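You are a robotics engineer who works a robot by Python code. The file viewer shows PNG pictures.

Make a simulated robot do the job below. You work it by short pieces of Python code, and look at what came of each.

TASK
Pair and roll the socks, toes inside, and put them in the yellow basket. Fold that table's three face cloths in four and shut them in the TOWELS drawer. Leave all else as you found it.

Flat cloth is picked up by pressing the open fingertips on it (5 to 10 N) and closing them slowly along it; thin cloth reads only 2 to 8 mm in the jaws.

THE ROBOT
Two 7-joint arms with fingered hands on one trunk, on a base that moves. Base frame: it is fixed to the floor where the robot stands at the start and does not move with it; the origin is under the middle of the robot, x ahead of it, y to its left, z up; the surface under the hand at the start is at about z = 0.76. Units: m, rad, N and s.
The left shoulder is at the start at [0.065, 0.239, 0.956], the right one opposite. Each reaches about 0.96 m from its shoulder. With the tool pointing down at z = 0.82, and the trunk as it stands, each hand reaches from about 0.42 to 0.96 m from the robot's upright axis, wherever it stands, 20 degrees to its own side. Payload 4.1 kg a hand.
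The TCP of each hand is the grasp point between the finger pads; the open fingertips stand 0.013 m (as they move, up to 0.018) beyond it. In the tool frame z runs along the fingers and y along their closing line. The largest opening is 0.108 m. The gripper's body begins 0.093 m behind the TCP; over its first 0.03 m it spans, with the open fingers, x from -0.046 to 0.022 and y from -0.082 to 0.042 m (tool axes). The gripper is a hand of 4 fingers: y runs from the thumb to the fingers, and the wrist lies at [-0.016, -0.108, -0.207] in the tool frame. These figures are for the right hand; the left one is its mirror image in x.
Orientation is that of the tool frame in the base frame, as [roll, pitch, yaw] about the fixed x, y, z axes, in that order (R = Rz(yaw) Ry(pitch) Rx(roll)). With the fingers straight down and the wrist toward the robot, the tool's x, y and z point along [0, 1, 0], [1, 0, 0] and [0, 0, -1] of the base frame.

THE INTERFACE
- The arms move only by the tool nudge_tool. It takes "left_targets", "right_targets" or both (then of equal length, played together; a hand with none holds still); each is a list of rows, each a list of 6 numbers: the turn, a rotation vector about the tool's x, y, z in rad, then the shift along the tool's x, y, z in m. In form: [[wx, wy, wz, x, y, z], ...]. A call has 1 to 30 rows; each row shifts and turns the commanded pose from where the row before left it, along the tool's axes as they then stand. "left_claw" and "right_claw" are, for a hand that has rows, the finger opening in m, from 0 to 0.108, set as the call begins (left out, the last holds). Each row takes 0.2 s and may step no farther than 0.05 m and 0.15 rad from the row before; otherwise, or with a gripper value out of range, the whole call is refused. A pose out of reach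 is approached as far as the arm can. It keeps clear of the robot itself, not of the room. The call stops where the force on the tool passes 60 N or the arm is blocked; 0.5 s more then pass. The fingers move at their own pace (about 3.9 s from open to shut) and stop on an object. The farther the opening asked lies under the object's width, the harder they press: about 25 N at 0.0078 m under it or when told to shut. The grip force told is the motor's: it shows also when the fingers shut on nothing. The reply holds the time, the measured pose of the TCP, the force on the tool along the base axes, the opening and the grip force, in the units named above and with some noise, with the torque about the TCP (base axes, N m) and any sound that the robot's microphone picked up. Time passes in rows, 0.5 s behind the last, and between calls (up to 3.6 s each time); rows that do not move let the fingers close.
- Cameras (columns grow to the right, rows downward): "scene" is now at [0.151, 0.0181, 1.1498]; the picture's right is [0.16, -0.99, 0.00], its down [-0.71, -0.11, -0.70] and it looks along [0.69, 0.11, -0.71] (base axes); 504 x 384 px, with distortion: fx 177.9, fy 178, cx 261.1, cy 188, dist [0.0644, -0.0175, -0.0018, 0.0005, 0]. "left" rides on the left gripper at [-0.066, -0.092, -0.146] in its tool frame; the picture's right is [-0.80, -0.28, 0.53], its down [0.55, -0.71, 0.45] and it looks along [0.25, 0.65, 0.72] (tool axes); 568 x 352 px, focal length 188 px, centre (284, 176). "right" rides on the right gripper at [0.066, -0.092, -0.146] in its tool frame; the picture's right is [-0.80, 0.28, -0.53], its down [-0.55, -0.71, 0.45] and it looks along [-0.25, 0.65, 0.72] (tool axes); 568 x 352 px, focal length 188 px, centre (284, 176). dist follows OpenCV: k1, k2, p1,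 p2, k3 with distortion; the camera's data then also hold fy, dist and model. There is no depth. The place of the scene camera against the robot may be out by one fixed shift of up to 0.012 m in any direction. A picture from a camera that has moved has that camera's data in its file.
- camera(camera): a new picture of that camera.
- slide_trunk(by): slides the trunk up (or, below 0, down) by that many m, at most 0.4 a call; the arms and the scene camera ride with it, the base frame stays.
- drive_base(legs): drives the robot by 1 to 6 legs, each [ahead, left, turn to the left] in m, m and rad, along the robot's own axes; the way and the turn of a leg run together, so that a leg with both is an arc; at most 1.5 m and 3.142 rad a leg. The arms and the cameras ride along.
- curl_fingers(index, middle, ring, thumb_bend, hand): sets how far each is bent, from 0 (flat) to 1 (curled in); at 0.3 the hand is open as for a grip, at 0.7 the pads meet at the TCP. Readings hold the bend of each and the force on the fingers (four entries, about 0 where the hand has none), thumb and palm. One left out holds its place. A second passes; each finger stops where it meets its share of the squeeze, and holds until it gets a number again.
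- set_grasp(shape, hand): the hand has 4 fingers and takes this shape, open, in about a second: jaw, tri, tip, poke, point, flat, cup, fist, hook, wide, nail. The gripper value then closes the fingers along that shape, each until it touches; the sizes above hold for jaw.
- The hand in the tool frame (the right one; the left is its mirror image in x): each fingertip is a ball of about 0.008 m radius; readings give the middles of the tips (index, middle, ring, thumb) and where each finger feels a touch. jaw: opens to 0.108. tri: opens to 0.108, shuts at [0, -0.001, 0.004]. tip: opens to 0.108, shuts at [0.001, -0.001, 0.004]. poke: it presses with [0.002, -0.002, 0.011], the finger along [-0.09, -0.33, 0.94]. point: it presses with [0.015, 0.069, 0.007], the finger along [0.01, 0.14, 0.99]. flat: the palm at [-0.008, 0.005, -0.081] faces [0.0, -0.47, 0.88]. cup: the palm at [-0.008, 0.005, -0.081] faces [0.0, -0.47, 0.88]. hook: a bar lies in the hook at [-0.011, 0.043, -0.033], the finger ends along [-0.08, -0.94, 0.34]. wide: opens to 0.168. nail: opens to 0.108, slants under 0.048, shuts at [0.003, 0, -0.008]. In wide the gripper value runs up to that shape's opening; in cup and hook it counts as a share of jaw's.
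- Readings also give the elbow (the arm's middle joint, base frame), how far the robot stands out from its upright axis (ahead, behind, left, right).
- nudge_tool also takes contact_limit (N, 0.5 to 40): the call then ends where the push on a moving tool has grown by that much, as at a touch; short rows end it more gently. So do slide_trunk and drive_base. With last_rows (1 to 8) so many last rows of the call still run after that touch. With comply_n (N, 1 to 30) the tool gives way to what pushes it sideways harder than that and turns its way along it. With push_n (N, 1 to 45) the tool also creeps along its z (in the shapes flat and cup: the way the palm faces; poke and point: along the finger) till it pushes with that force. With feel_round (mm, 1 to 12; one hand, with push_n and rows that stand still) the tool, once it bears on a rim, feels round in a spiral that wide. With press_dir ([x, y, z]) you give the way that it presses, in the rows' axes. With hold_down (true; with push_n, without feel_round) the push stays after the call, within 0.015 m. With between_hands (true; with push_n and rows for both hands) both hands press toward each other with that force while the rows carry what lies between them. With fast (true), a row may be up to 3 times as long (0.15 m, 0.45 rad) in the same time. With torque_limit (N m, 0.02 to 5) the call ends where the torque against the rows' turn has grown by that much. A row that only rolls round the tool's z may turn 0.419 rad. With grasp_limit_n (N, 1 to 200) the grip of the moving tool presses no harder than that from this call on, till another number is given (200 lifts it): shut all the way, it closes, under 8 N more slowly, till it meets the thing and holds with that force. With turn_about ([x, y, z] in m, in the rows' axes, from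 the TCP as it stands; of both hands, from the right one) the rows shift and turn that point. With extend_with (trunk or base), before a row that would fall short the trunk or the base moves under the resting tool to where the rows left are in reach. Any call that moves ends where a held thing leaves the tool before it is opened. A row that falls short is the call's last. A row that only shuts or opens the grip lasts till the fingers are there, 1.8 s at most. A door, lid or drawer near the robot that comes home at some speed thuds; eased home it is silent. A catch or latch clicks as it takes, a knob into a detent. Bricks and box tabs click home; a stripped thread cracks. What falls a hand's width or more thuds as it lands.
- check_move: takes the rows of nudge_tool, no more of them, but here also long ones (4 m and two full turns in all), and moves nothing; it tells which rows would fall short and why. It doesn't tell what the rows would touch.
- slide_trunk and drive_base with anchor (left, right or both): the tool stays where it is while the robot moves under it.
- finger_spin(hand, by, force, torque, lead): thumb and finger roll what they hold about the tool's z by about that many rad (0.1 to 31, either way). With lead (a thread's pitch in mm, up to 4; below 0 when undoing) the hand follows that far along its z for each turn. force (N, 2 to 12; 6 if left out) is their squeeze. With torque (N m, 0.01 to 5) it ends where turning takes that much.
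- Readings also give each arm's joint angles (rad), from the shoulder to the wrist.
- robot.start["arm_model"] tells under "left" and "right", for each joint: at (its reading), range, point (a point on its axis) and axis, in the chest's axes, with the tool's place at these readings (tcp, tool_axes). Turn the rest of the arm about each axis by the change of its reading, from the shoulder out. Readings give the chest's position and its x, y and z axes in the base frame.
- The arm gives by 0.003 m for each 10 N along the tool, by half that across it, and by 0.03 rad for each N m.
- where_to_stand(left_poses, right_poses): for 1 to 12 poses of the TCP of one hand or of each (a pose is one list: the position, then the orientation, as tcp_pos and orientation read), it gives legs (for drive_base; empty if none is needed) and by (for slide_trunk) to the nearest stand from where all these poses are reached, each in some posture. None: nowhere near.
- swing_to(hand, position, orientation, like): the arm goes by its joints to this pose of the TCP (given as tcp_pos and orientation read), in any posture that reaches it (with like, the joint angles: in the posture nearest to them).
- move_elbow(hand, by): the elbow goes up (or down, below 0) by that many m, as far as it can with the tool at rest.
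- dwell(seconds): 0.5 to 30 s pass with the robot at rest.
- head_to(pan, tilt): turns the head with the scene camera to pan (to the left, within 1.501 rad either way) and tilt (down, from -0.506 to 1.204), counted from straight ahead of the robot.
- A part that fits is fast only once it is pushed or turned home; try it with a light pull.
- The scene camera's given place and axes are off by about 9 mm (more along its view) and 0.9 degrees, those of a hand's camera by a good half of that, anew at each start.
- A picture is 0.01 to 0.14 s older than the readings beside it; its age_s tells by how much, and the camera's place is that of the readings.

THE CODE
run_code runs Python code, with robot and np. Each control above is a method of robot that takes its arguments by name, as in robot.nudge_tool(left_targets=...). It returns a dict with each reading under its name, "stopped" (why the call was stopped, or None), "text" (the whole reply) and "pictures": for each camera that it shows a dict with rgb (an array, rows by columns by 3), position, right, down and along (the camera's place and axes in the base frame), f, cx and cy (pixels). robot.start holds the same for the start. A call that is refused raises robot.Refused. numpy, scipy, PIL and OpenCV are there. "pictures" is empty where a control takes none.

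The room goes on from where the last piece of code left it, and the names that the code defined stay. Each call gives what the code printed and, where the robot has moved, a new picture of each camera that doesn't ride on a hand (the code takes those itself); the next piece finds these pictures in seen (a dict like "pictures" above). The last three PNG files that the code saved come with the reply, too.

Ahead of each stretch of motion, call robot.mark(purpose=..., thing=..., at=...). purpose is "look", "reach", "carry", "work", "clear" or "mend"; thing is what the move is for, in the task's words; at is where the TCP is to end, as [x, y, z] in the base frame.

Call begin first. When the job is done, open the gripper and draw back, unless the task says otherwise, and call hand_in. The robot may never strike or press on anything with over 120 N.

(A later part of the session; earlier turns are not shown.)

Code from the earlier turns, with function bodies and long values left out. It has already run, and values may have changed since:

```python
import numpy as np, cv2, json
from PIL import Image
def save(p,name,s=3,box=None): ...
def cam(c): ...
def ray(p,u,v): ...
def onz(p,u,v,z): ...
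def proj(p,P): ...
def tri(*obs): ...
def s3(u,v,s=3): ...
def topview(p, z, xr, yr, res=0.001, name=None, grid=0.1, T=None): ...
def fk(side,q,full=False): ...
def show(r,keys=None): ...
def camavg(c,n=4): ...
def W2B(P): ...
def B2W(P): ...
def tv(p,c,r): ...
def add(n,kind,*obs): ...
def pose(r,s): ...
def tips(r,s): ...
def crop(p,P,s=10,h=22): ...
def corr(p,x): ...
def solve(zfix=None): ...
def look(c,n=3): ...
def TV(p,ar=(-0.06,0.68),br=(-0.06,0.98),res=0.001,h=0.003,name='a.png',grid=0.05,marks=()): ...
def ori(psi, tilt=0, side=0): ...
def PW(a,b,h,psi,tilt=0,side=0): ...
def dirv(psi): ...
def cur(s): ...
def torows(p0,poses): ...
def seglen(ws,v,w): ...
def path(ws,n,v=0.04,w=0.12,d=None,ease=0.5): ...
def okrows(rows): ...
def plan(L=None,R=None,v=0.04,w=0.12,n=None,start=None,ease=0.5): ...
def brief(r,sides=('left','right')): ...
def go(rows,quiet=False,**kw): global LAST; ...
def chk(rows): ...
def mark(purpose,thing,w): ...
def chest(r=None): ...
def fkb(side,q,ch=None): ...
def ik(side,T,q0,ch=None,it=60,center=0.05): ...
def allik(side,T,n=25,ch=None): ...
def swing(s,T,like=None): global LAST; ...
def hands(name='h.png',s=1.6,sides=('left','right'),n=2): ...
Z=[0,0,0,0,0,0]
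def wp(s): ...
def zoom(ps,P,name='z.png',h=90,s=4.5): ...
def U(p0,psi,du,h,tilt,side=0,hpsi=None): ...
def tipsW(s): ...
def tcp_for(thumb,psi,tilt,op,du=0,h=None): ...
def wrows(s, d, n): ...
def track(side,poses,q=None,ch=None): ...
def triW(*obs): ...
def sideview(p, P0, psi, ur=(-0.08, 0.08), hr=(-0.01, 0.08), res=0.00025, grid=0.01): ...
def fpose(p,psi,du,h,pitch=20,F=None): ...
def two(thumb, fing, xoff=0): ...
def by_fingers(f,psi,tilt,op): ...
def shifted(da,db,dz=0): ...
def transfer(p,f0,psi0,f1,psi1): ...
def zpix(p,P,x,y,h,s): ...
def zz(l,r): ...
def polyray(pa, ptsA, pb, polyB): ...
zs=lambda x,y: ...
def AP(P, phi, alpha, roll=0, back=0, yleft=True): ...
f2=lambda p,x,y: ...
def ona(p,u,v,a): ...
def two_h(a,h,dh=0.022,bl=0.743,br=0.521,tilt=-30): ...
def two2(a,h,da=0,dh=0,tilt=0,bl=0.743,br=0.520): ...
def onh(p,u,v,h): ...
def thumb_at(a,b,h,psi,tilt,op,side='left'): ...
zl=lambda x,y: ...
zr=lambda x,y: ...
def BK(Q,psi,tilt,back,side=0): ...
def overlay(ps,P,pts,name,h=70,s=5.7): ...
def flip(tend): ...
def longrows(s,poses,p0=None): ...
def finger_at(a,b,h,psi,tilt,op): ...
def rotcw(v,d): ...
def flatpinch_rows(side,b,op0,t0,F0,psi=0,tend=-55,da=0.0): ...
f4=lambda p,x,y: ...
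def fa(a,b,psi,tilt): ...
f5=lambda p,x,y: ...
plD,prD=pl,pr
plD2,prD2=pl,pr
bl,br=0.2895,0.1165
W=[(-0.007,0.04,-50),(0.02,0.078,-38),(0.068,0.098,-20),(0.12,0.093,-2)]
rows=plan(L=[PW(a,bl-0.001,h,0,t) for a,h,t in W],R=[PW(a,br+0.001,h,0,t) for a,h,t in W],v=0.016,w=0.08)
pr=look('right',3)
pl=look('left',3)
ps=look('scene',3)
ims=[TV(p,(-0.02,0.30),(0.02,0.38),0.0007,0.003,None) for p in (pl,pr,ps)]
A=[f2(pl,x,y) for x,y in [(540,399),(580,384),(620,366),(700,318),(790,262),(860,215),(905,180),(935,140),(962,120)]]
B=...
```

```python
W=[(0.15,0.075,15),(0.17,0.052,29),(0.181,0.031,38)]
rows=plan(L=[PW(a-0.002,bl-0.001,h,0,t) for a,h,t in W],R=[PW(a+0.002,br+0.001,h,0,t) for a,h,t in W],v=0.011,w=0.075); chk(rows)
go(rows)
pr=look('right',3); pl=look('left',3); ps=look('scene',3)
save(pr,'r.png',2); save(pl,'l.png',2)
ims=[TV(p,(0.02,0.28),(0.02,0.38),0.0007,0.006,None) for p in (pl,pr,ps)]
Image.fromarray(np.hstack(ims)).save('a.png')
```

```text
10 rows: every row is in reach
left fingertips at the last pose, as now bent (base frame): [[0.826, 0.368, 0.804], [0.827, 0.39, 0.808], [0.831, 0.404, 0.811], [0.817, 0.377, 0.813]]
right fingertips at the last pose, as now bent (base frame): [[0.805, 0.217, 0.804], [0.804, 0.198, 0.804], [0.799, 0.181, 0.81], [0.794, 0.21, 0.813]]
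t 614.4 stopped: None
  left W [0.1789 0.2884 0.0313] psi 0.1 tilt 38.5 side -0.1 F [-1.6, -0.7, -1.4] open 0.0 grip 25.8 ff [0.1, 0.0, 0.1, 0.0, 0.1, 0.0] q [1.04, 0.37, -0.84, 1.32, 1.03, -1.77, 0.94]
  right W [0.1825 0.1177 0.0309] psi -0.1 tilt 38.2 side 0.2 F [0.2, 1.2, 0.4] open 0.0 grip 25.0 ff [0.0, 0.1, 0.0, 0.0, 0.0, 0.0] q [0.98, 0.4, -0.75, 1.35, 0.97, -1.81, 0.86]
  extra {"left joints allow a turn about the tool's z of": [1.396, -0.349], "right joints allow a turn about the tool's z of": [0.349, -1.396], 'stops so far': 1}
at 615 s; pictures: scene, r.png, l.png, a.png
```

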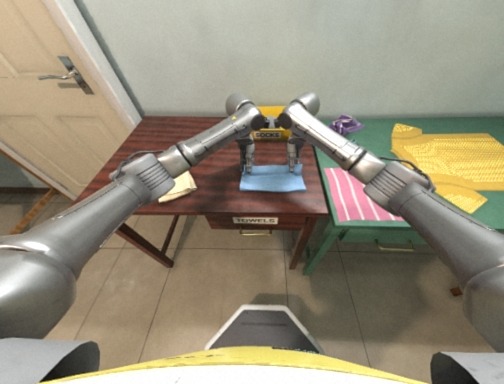

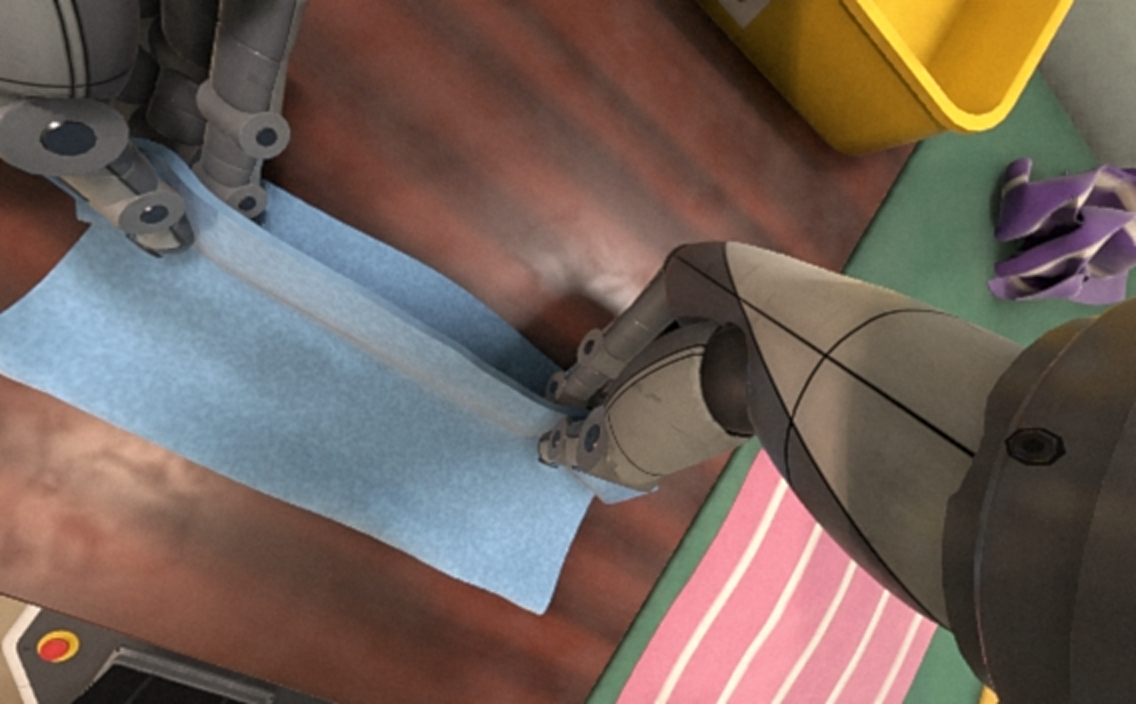

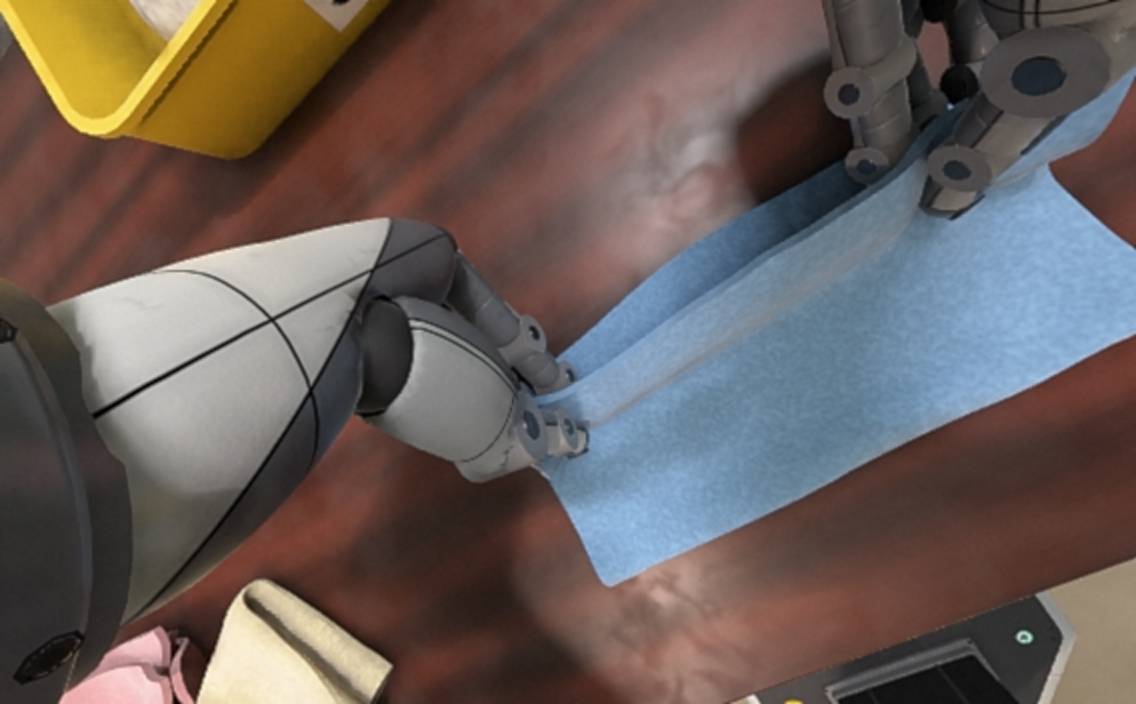

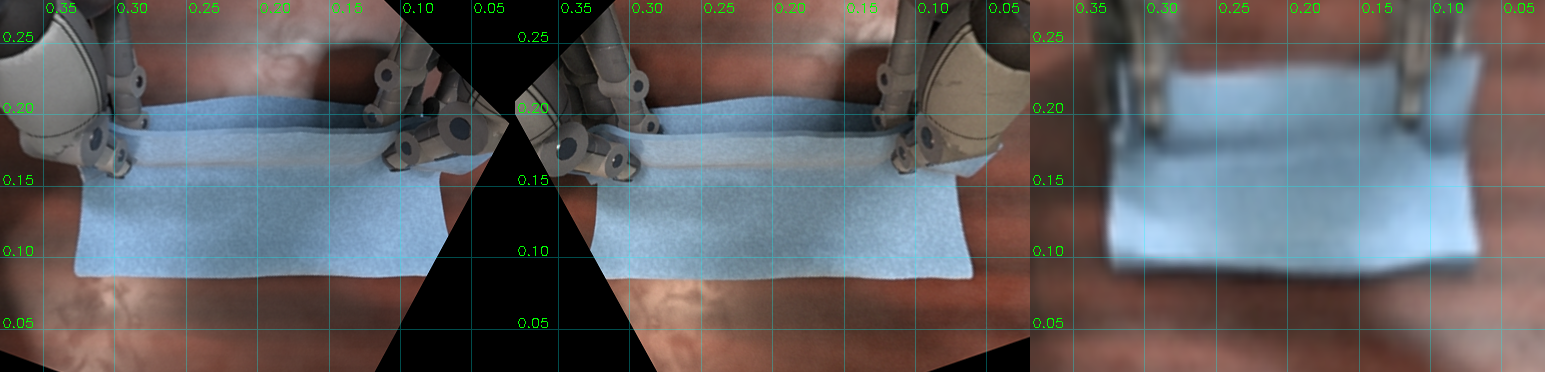

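```python
mark('clear','blue face cloth',[0.22,0.31,0.09])
P=wp('left');Q=wp('right')
r0=plan(L=[PW(0.181,bl-0.001,0.038,0,38)],R=[PW(0.185,br+0.001,0.038,0,38)],n=5,ease=0)
st0={'left':PW(0.181,bl-0.001,0.038,0,38),'right':PW(0.185,br+0.001,0.038,0,38)}
W=[(0.20,0.038,37),(0.222,0.040,33),(0.236,0.058,24),(0.225,0.09,12)]
r1=plan(L=[PW(a-0.002,bl+d,h,0,t) for (a,h,t),d in zip(W,(0,0,0.004,0.02))],R=[PW(a+0.002,br,h,0,t) for a,h,t in W],v=0.011,w=0.07,ease=0.3,start=st0)
rows={k:r0[k]+r1[k] for k in r0}; chk(rows)
go(rows,left_claw=0.03,right_claw=0.03)
pr=look('right',3); pl=look('left',3); ps=look('scene',3)
save(pr,'r.png',2); save(pl,'l.png',2)
ims=[TV(p,(0.02,0.28),(0.02,0.38),0.0007,0.008,None) for p in (pl,pr,ps)]
Image.fromarray(np.hstack(ims)).save('a.png')
```

```text
15 rows: every row is in reach
left fingertips at the last pose, as now bent (base frame): [[0.875, 0.381, 0.863], [0.875, 0.403, 0.866], [0.877, 0.418, 0.869], [0.864, 0.391, 0.867]]
right fingertips at the last pose, as now bent (base frame): [[0.851, 0.209, 0.864], [0.848, 0.19, 0.865], [0.842, 0.173, 0.87], [0.837, 0.202, 0.868]]
t 618.2 stopped: None
  left W [0.2229 0.3099 0.0898] psi 0.1 tilt 11.8 side 0.1 F [-0.4, -0.9, -0.7] open 0.0302 grip 0.0 ff [0.1, 0.0, 0.0, 0.0, 0.0, 0.0] q [1.0, 0.52, -0.87, 1.66, 0.72, -1.62, 1.06]
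  right W [0.2273 0.1168 0.0902] psi -0.3 tilt 11.9 side -0.4 F [-1.4, 0.3, -0.2] open 0.0293 grip 0.1 ff [0.0, 0.0, 0.0, 0.0, 0.0, 0.0] q [0.95, 0.5, -0.78, 1.64, 0.67, -1.65, 0.98]
  extra {"left joints allow a turn about the tool's z of": [1.92, -0.524], "right joints allow a turn about the tool's z of": [0.524, -1.92], 'stops so far': 1}
at 618 s; pictures: scene, r.png, l.png, a.png
```

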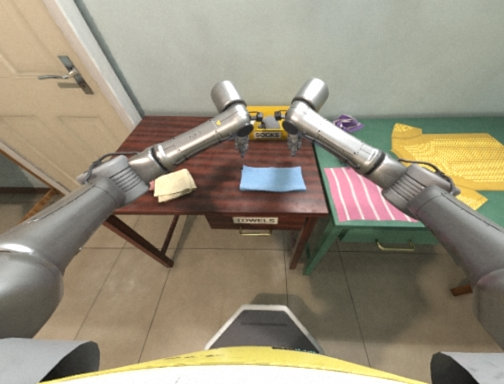

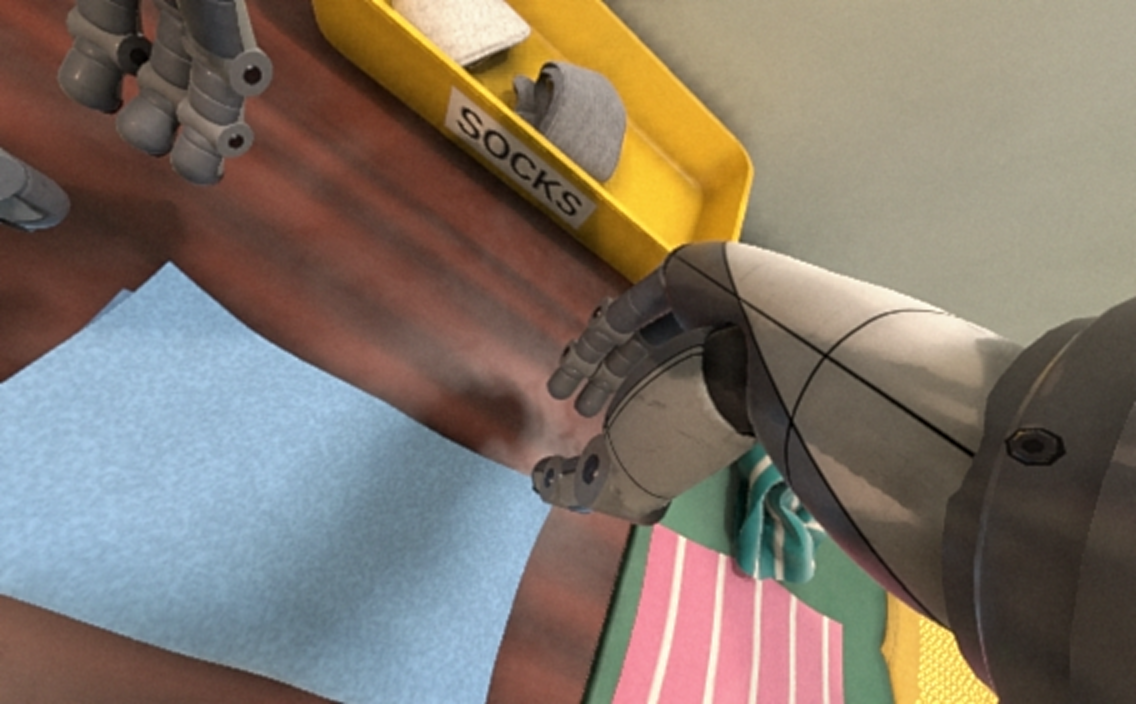

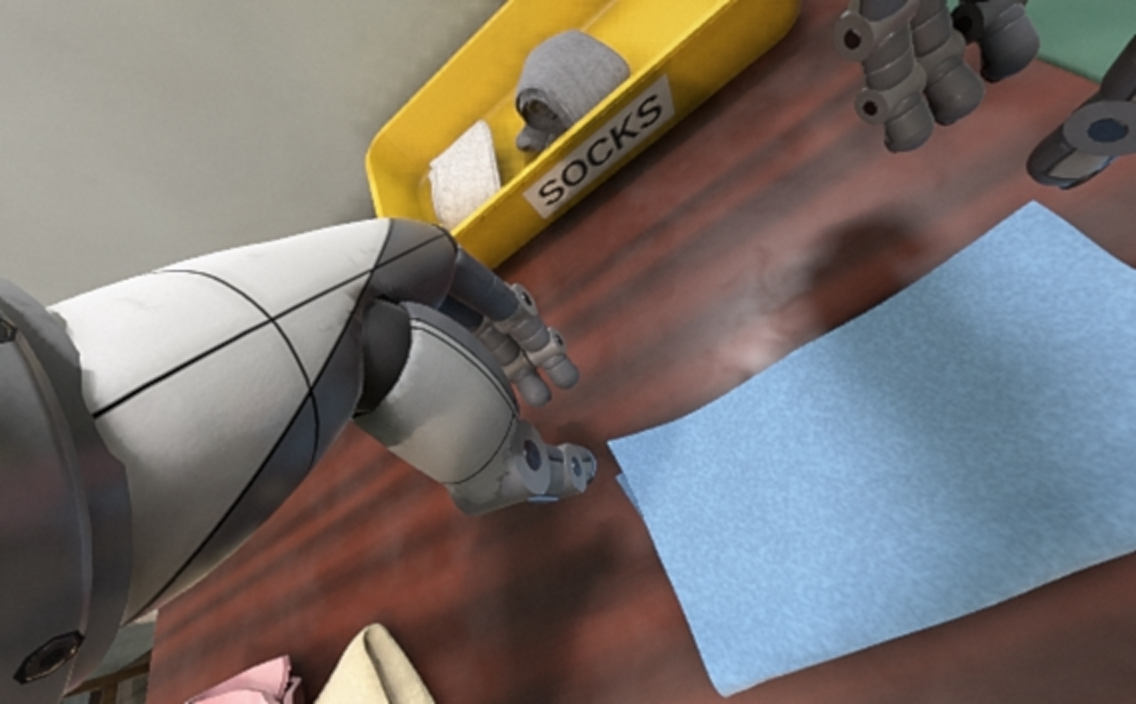

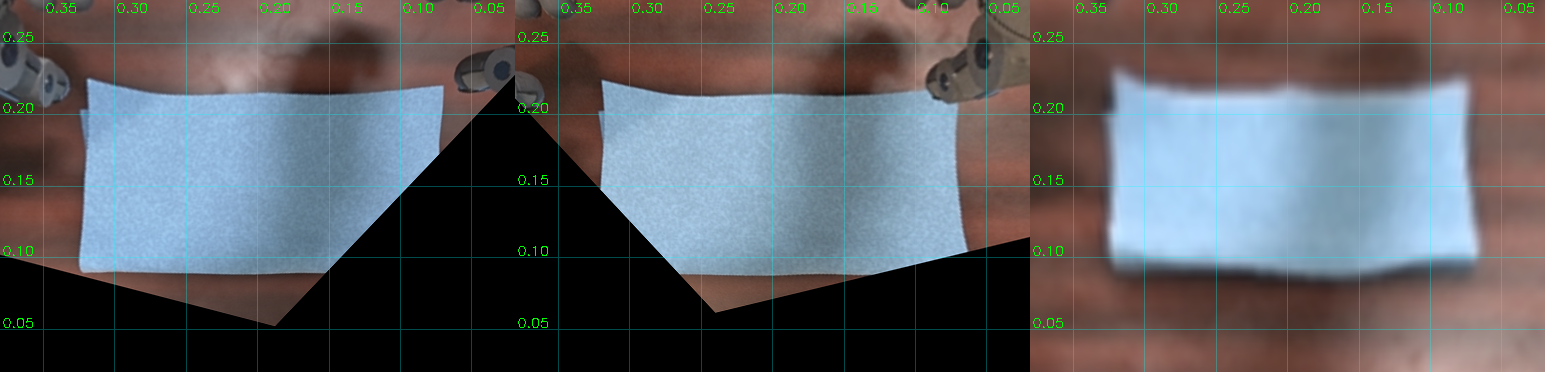

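```python
Lw=[PW(0.17,0.37,0.12,0,-5),PW(0.07,0.37,0.125,0,-25),PW(-0.02,0.31,0.085,0,-43),PW(-0.075,0.25,0.04,0,-52)]
Rw=[PW(0.205,0.13,0.09,22,8),PW(0.175,0.16,0.08,55,3),PW(0.155,0.19,0.055,85,0),PW(0.152,0.195,0.038,90,-0.6)]
rows=plan(L=Lw,R=Rw,v=0.03,w=0.115); chk(rows)
track('right',Rw)
```

```text
17 rows: every row is in reach
left fingertips at the last pose, as now bent (base frame): [[0.587, 0.367, 0.834], [0.589, 0.386, 0.835], [0.589, 0.405, 0.837], [0.559, 0.382, 0.799]]
right fingertips at the last pose, as now bent (base frame): [[0.78, 0.313, 0.814], [0.799, 0.31, 0.814], [0.816, 0.307, 0.818], [0.783, 0.266, 0.814]]
   [0.205 0.13  0.09 ] [ 1.11  0.75 -1.13  1.79  0.92 -1.25  0.89] err 0.000 elbow [-0.06 -0.19  0.29]
   [0.175 0.16  0.08 ] [ 1.11  0.8  -1.16  1.83  1.14 -0.98  0.31] err 0.000 elbow [-0.07 -0.21  0.29]
   [0.155 0.19  0.055] [ 1.09  0.71 -1.09  1.7   1.52 -1.   -0.41] err 0.000 elbow [-0.06 -0.18  0.28]
   [0.152 0.195 0.038] [ 1.05  0.66 -1.05  1.65  1.55 -1.05 -0.55] err 0.000 elbow [-0.06 -0.17  0.26]
at 618 s; pictures: scene
```

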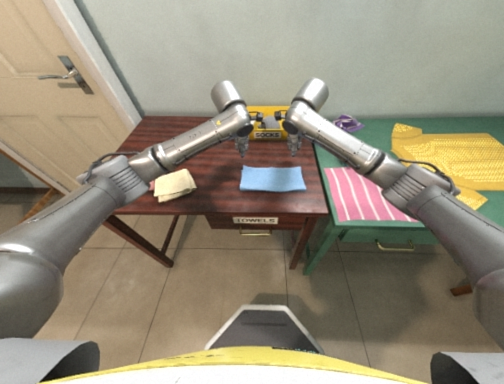

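```python
mark('reach','blue face cloth',[0.152,0.195,0.018])
go(rows,left_claw=0.06,right_claw=0.108)
go(plan(R=[PW(0.152,0.195,0.0195,90,-0.6)],n=3),quiet=True)
go({'right_targets':[Z]*4},push_n=4.5)
print(tipsW('right')); h=float(wp('right')[2])
rows=plan(R=[PW(0.152,0.205,h,55,-0.6),PW(0.148,0.218,h,18,-0.6),PW(0.13,0.228,h,1,-0.6),PW(0.100,0.23,h,0,-0.6)],v=0.011,w=0.075); chk(rows)
```

```text
t 622.5 stopped: None
  left W [-0.0752  0.2494  0.0402] psi 0.1 tilt -51.7 side -0.1 F [0.9, -2.8, 1.1] open 0.0592 grip 0.3 ff [0.0, 0.0, 0.0, 0.0, 0.0, 0.0] q [0.3, 0.44, -1.55, 2.06, -1.26, -1.66, 1.53]
  right W [0.1518 0.1945 0.0381] psi 90.2 tilt -0.7 side 0.1 F [0.0, -0.9, -0.2] open 0.1056 grip 0.1 ff [0.1, 0.0, 0.0, 0.0, 0.0, 0.0] q [0.92, 0.56, -0.82, 1.64, 1.41, -1.24, -0.57]
  extra {"left joints allow a turn about the tool's z of": [3.142, -1.571], "right joints allow a turn about the tool's z of": [2.269, -2.618], 'stops so far': 1}
t 624.9 stopped: None
  right W [0.1513 0.1953 0.0174] psi 90.2 tilt -0.8 side 0.0 F [-1.1, -0.4, 3.3] open 0.1027 grip 0.0 ff [0.1, 0.0, 0.0, 0.0, 0.0, 0.0] q [0.89, 0.55, -0.83, 1.62, 1.4, -1.22, -0.6]
  extra {'left_mean force': [0.98, -2.79, 0.54], 'right_mean force': [-1.17, -0.85, 2.0], "right joints allow a turn about the tool's z of": [2.443, -2.618], 'stops so far': 1}
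[[0.14232897 0.25725331 0.01384177]
 [0.16083025 0.25691095 0.01423629]
 [0.17963027 0.25693559 0.01713602]
 [0.1591515  0.13327651 0.01545602]]
24 rows: every row is in reach
right fingertips at the last pose, as now bent (base frame): [[0.803, 0.33, 0.793], [0.8, 0.311, 0.792], [0.797, 0.294, 0.795], [0.678, 0.334, 0.793]]
at 625 s; pictures: scene
```

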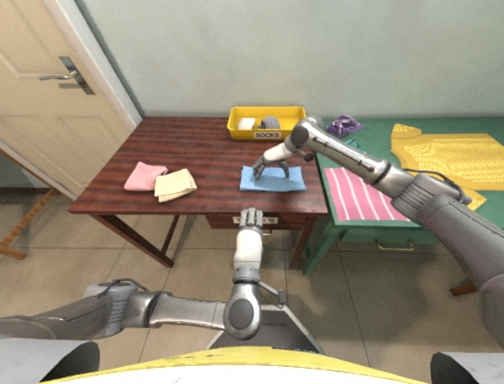

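```python
t=-1.4
rows=plan(R=[PW(0.1515,0.196,h,88,t),PW(0.152,0.205,h,55,t),PW(0.148,0.218,h,18,t),PW(0.13,0.228,h,1,t),PW(0.100,0.23,h,0,t)],v=0.011,w=0.075)
mark('work','blue face cloth',[0.10,0.23,h])
go(rows,push_n=4.5)
print(tipsW('right'))
pr=look('right',3); pl=look('left',3); ps=look('scene',3)
save(pr,'r.png',2); save(pl,'l.png',2)
ims=[TV(p,(-0.08,0.28),(0.07,0.39),0.0007,0.008,None) for p in (pr,ps)]
Image.fromarray(np.hstack(ims)).save('a.png')
```

```text
t 630.2 stopped: None
  right W [0.1013 0.2299 0.0175] psi 0.1 tilt -1.6 side -0.1 F [1.5, -1.6, 4.7] open 0.0995 grip 0.1 ff [0.0, 0.0, 0.0, 0.0, 0.0, 0.0] q [0.58, 0.19, -0.88, 1.89, -0.01, -1.72, 1.05]
  extra {"right joints allow a turn about the tool's z of": [0.175, -4.538], 'stops so far': 1}
[[0.15691624 0.23808805 0.01441676]
 [0.16374611 0.22029586 0.01424011]
 [0.16286143 0.20150258 0.01815415]
 [0.04530788 0.22295256 0.01386686]]
at 631 s; pictures: scene, r.png, l.png, a.png
```

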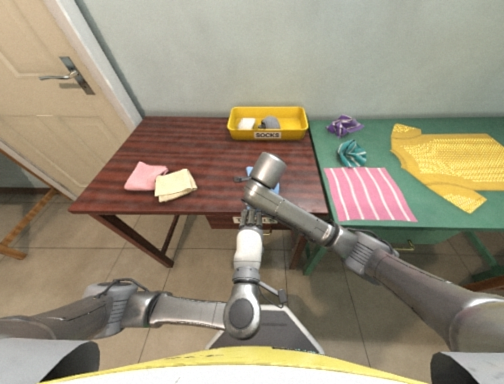

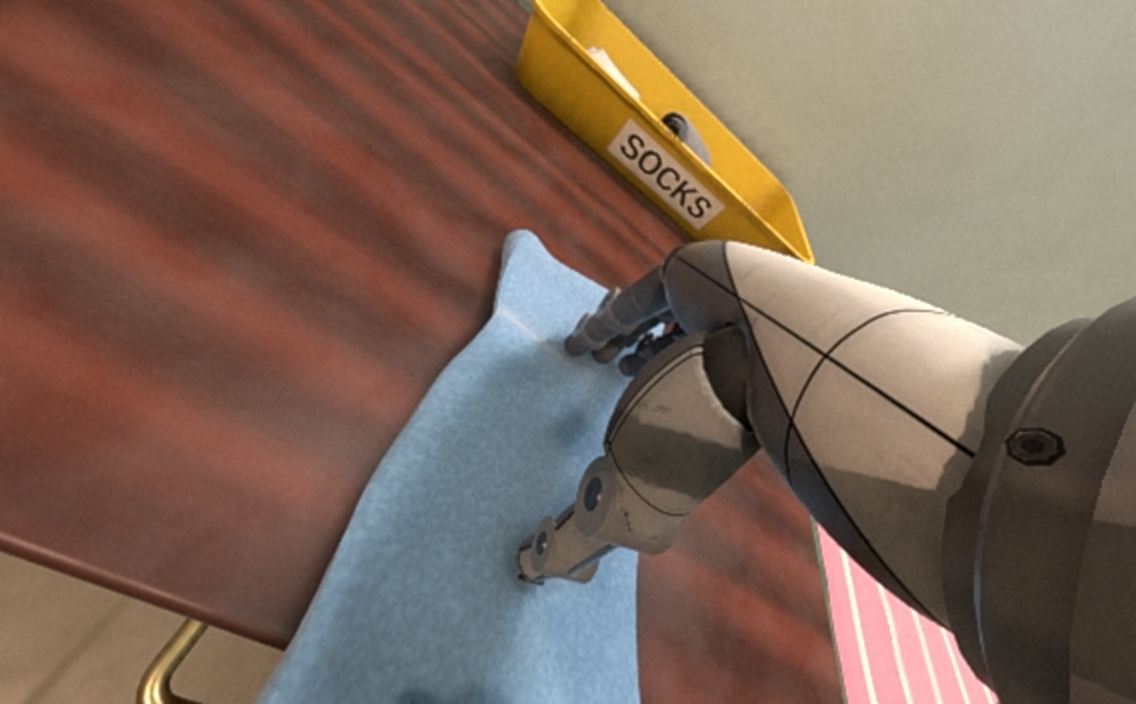

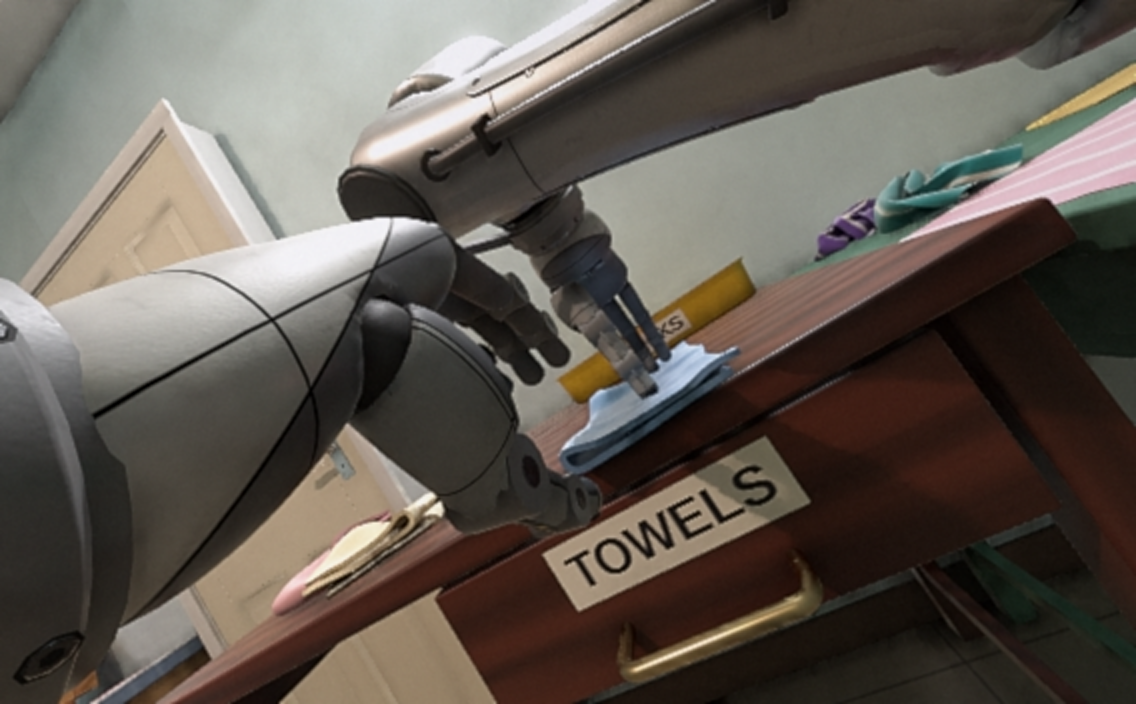

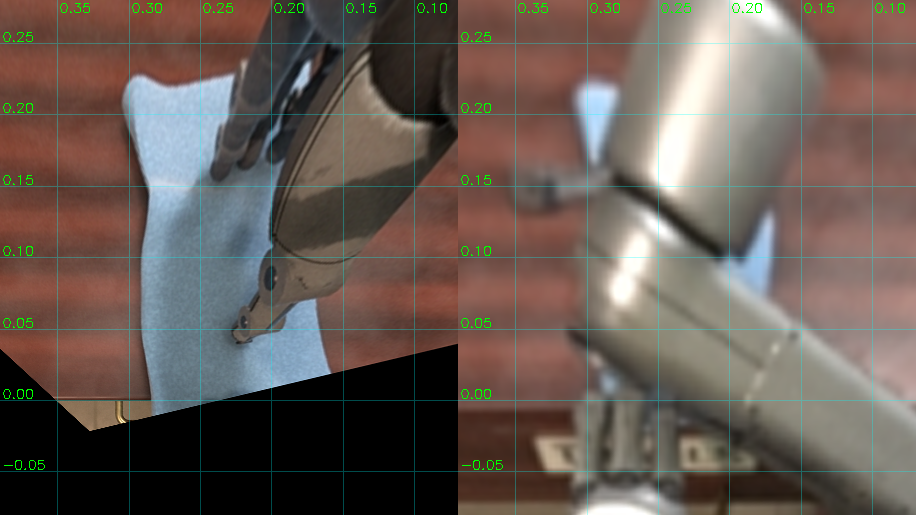

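```python
print('left post base',triW(f2(prD2,130,326),f2(plD2,613,516)))
print('right post base',triW(f2(prD2,350,441),f2(plD2,790,428)))
print('left bend',triW(f2(prD2,52,352),f2(plD2,624,560)))
print('right bend',triW(f2(prD2,308,474),f2(plD2,817,465)))
print('front TR',triW(f2(prD,528,464),f2(plD,975,232)),'BR',triW(f2(prD,402,618),f2(plD,1068,466)))
print('front TL',triW(f2(plD,285,637),f2(plD2,396,518)))
for a in (0.0,0.01,0.02): print(a,'TL',ona(*f2(plD2,396,518),a),'BL',ona(*f2(plD2,498,618),a),'TR',ona(*f2(plD2,983,150),a),'BR',ona(*f2(plD2,1052,346),a))
A=[f2(prD2,x,y) for x,y in [(90,377),(160,408),(230,443)]]; B=[f2(plD2,x,y) for x,y in [(635,557),(700,524),(760,496),(805,474)]]
print(polyray(prD2,A,plD2,B))
P=wp('right')
rows=plan(R=[PW(P[0],P[1]-0.002,0.055,2,-1),PW(0.11,0.15,0.10,25,-4),PW(0.12,0.05,0.12,50,-8)],v=0.028,w=0.1); chk(rows)
mark('clear','blue face cloth',[0.12,0.05,0.12])
go(rows,right_claw=0.06)
pr=look('right',3); pl=look('left',3); ps=look('scene',3)
save(pr,'r.png',2)
ims=[TV(p,(-0.08,0.28),(0.07,0.39),0.0007,0.006,None) for p in (pr,ps)]
Image.fromarray(np.hstack(ims)).save('a.png')
```

```text
left post base (array([ 0.0241,  0.331 , -0.1281]), [0.001, 0.001])
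right post base (array([ 0.0139,  0.1997, -0.1222]), [0.0001, 0.0001])
left bend (array([-0.0216,  0.3222, -0.121 ]), [0.0005, 0.0005])
right bend (array([-0.0289,  0.2039, -0.1137]), [0.0005, 0.0005])
front TR (array([ 0.009 ,  0.0697, -0.0337]), [0.0001, 0.0001]) BR (array([ 0.0079,  0.0697, -0.1493]), [0.0004, 0.0004])
front TL (array([ 0.0082,  0.4474, -0.0317]), [0.0004, 0.0004])
0.0 TL [ 0.     0.438 -0.029] BL [ 0.     0.442 -0.139] TR [-0.     0.076 -0.031] BR [ 0.     0.076 -0.14 ]
0.01 TL [ 0.01   0.449 -0.033] BL [ 0.01   0.454 -0.148] TR [ 0.01   0.068 -0.035] BR [ 0.01   0.068 -0.15 ]
0.02 TL [ 0.02   0.461 -0.037] BL [ 0.02   0.465 -0.158] TR [ 0.02   0.06  -0.039] BR [ 0.02  0.06 -0.16]
[(array([-0.1359,  0.2224, -0.0047]), 3.0), (array([-0.1354,  0.2128, -0.0049]), 29.5), (array([-0.1359,  0.2014, -0.0047]), 70.3)]
10 rows: every row is in reach
right fingertips at the last pose, as now bent (base frame): [[0.773, 0.201, 0.904], [0.782, 0.183, 0.901], [0.794, 0.17, 0.904], [0.692, 0.11, 0.887]]
t 635.8 stopped: None
  right W [0.1185 0.0497 0.1175] psi 49.6 tilt -8.0 side 0.2 F [0.6, -0.1, -2.5] open 0.0589 grip 0.2 ff [0.0, 0.0, 0.0, 0.0, 0.0, 0.0] q [0.54, 0.81, -0.45, 2.16, 1.03, -1.26, 0.12]
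  extra {"right joints allow a turn about the tool's z of": [1.396, -3.491], 'stops so far': 1}
at 636 s; pictures: scene, r.png, a.png
```

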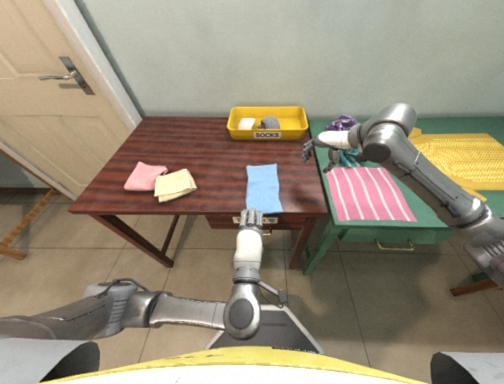

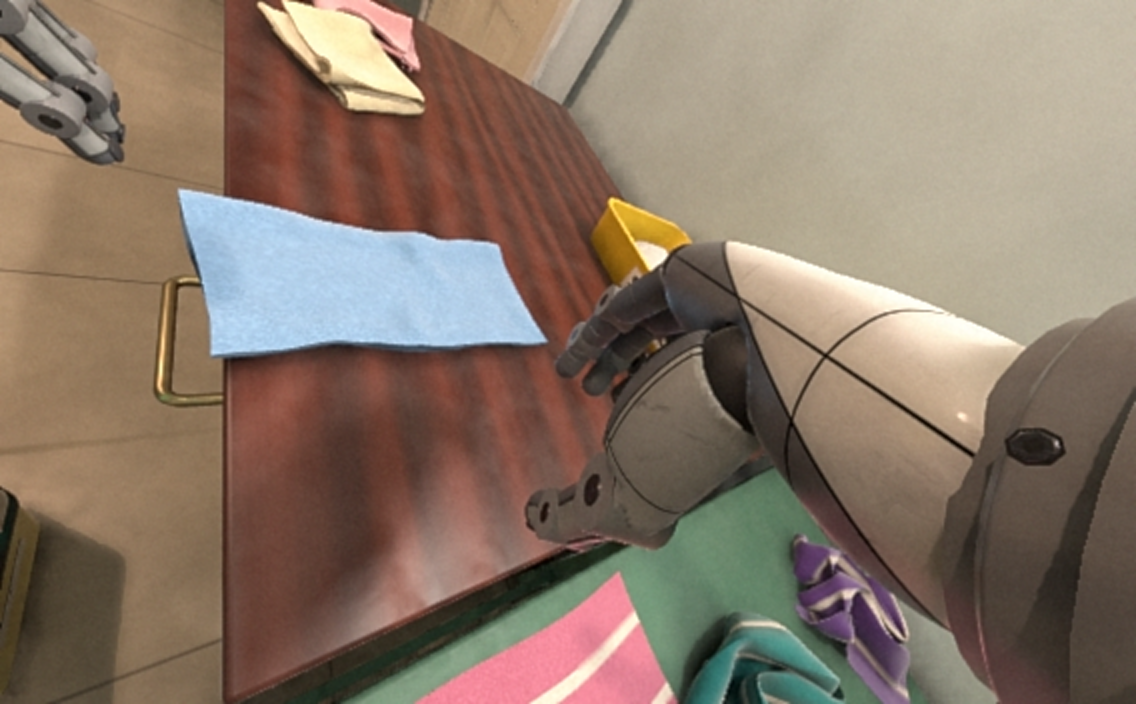

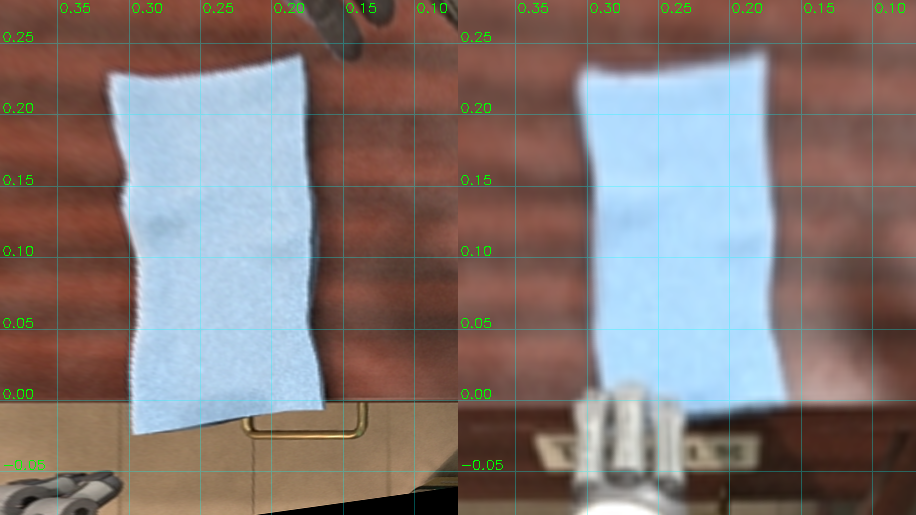

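```python
mark('reach','blue face cloth',[-0.009,0.228,0.01])
op=0.06
rows=plan(L=[finger_at(-0.015,0.238,0.05,3,-49,op),finger_at(0.024,0.231,0.034,6,-46,op),finger_at(0.030,0.231,0.0137,6,-46,op)],v=0.013,w=0.06); chk(rows)
go(rows,quiet=True); print(tipsW('left'))
go(plan(L=[finger_at(0.012,0.229,0.0137,6,-46,op)],n=3)); print(tipsW('left'))
pr=look('right',3); pl=look('left',3)
zoom([pl,pr],[-0.01,0.228,0.005],'z.png',h=60,s=6)
TV(pr,(-0.08,0.28),(0.07,0.39),0.0007,0.004,'a.png')
```

```text
8 rows: every row is in reach
left fingertips at the last pose, as now bent (base frame): [[0.671, 0.336, 0.792], [0.671, 0.354, 0.793], [0.67, 0.373, 0.796], [0.618, 0.352, 0.739]]
[[ 0.0311606   0.22212113  0.0140373 ]
 [ 0.02872948  0.24046778  0.01466205]
 [ 0.02440062  0.25881704  0.0173649 ]
 [-0.02372274  0.22985438 -0.03969179]]
t 638.7 stopped: None
  left W [-0.0169  0.2258 -0.0108] psi 6.0 tilt -45.9 side 0.1 F [1.7, -2.3, 3.2] open 0.0615 grip 0.1 ff [0.0, 0.0, 0.0, 0.0, 0.0, 0.0] q [0.33, 0.33, -1.44, 1.85, -1.09, -1.64, 1.6]
  extra {"left joints allow a turn about the tool's z of": [3.316, -1.047], 'stops so far': 1}
[[ 0.01306719  0.22000832  0.01338748]
 [ 0.01227685  0.23902793  0.01408007]
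 [ 0.00685068  0.25655357  0.01660764]
 [-0.04173682  0.22765633 -0.04008772]]
at 639 s; pictures: scene, z.png, a.png
```

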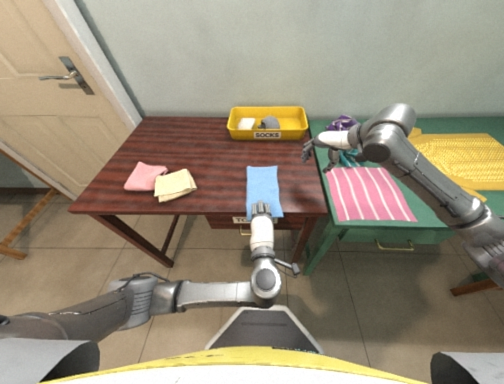

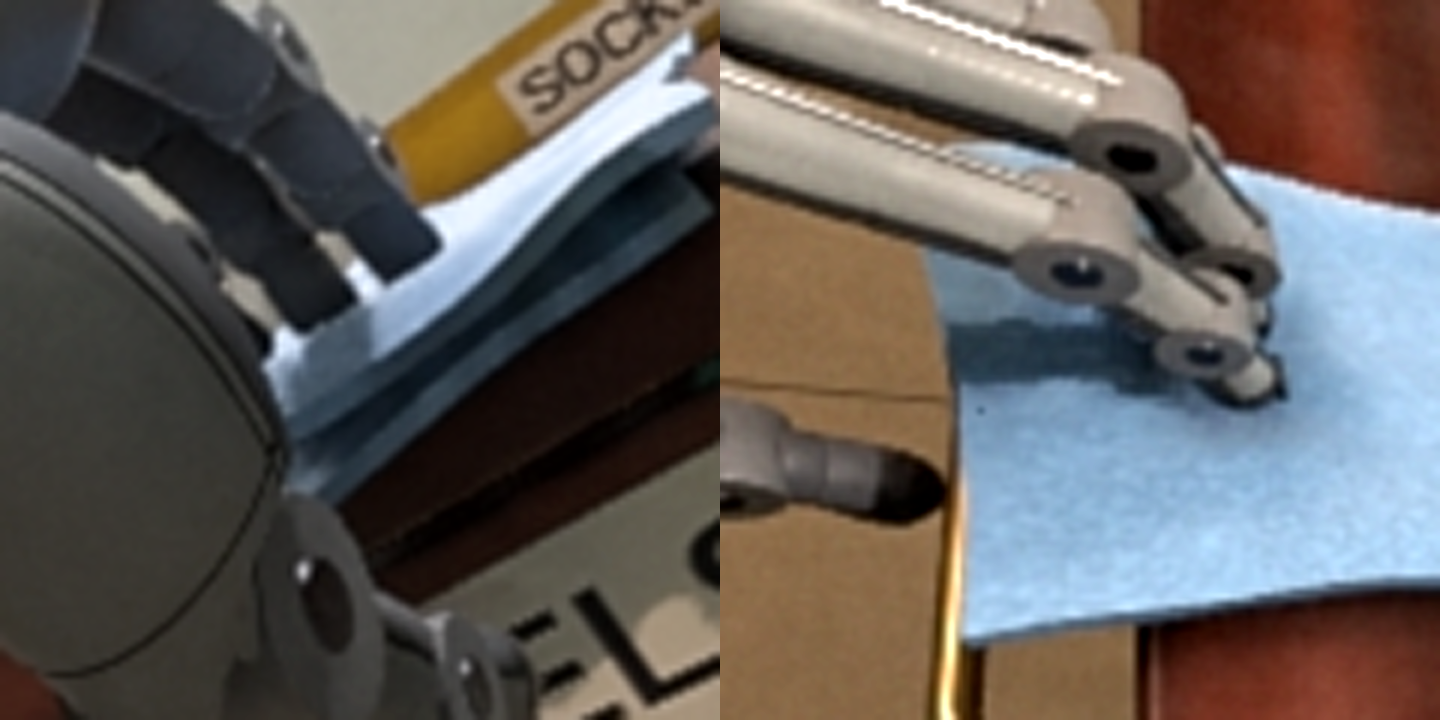

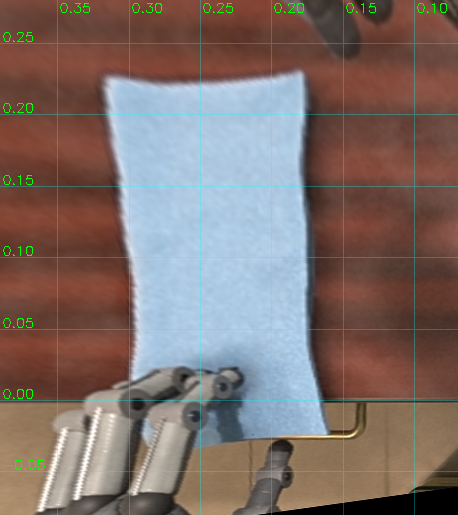

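```python
rows={'left_targets':flatpinch_rows('left',0.229,0.06,-46,(0.012,0.0145),psi=6)}
go(rows,left_claw=0.0)
pl=look('left',3); pr=look('right',3)
zoom([pl,pr],[-0.01,0.228,0.005],'z.png',h=60,s=6)
TV(pr,(-0.08,0.28),(0.07,0.39),0.0007,0.004,'a.png')
```

```text
t 641.8 stopped: None
  left W [-0.0099  0.2278  0.0117] psi 6.0 tilt -55.1 side -0.2 F [1.7, -1.5, 6.9] open 0.0 grip 24.8 ff [0.1, 0.0, 0.0, 0.0, 0.0, 0.1] q [0.36, 0.34, -1.45, 1.8, -1.23, -1.64, 1.65]
  extra {'left_mean force': [1.73, -1.84, 6.56], 'right_mean force': [0.2, 0.01, -2.14], "left joints allow a turn about the tool's z of": [3.665, -1.222], 'stops so far': 1}
at 642 s; pictures: scene, z.png, a.png
```

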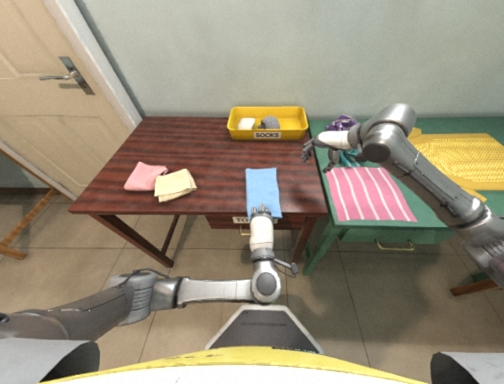

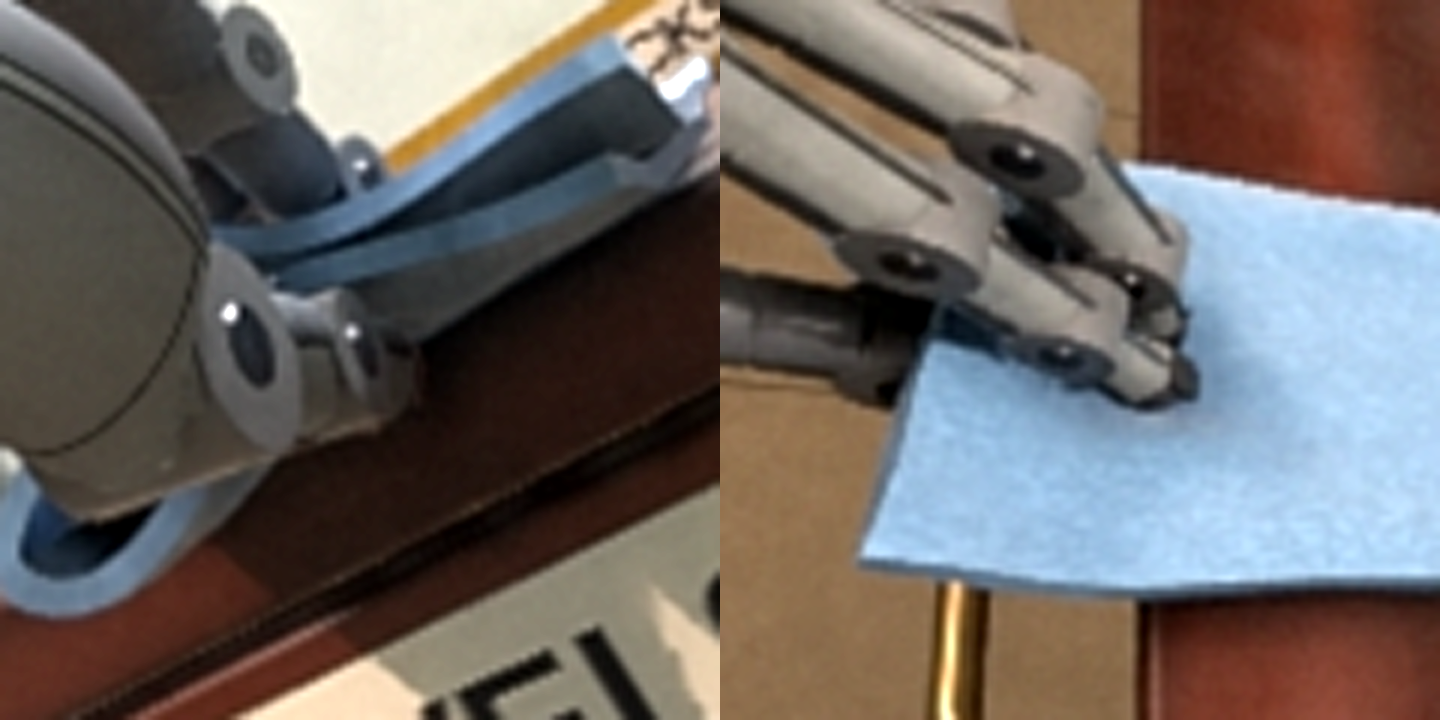

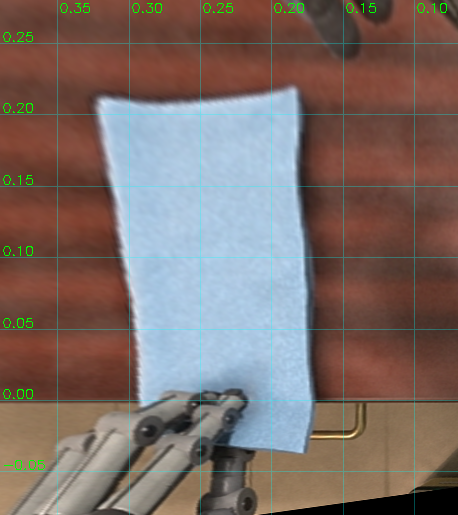

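```python
Lw=[PW(-0.007,0.229,0.04,6,-50),PW(0.018,0.232,0.074,6,-38),PW(0.065,0.238,0.092,5,-20),PW(0.115,0.243,0.089,5,0),PW(0.147,0.247,0.073,4,20),PW(0.166,0.249,0.054,4,35),PW(0.174,0.25,0.04,4,44)]
rows=plan(L=Lw,v=0.014,w=0.075); chk(rows)
mark('work','blue face cloth',[0.174,0.25,0.04])
go(rows)
pr=look('right',3); pl=look('left',3); ps=look('scene',3)
save(pr,'r.png',4,(80,30,340,240)); save(pl,'l.png',2)
```

```text
25 rows: every row is in reach
left fingertips at the last pose, as now bent (base frame): [[0.815, 0.33, 0.81], [0.817, 0.346, 0.809], [0.819, 0.368, 0.816], [0.807, 0.34, 0.822]]
t 647.6 stopped: None
  left W [0.1742 0.2506 0.0382] psi 4.0 tilt 44.1 side 0.0 F [-1.8, 1.0, -1.0] open 0.0 grip 25.0 ff [0.1, 0.0, 0.1, 0.0, 0.0, 0.0] q [1.08, 0.25, -0.78, 1.17, 1.03, -1.84, 0.97]
  extra {"left joints allow a turn about the tool's z of": [1.222, -0.873], 'stops so far': 1}
at 648 s; pictures: scene, r.png, l.png
```

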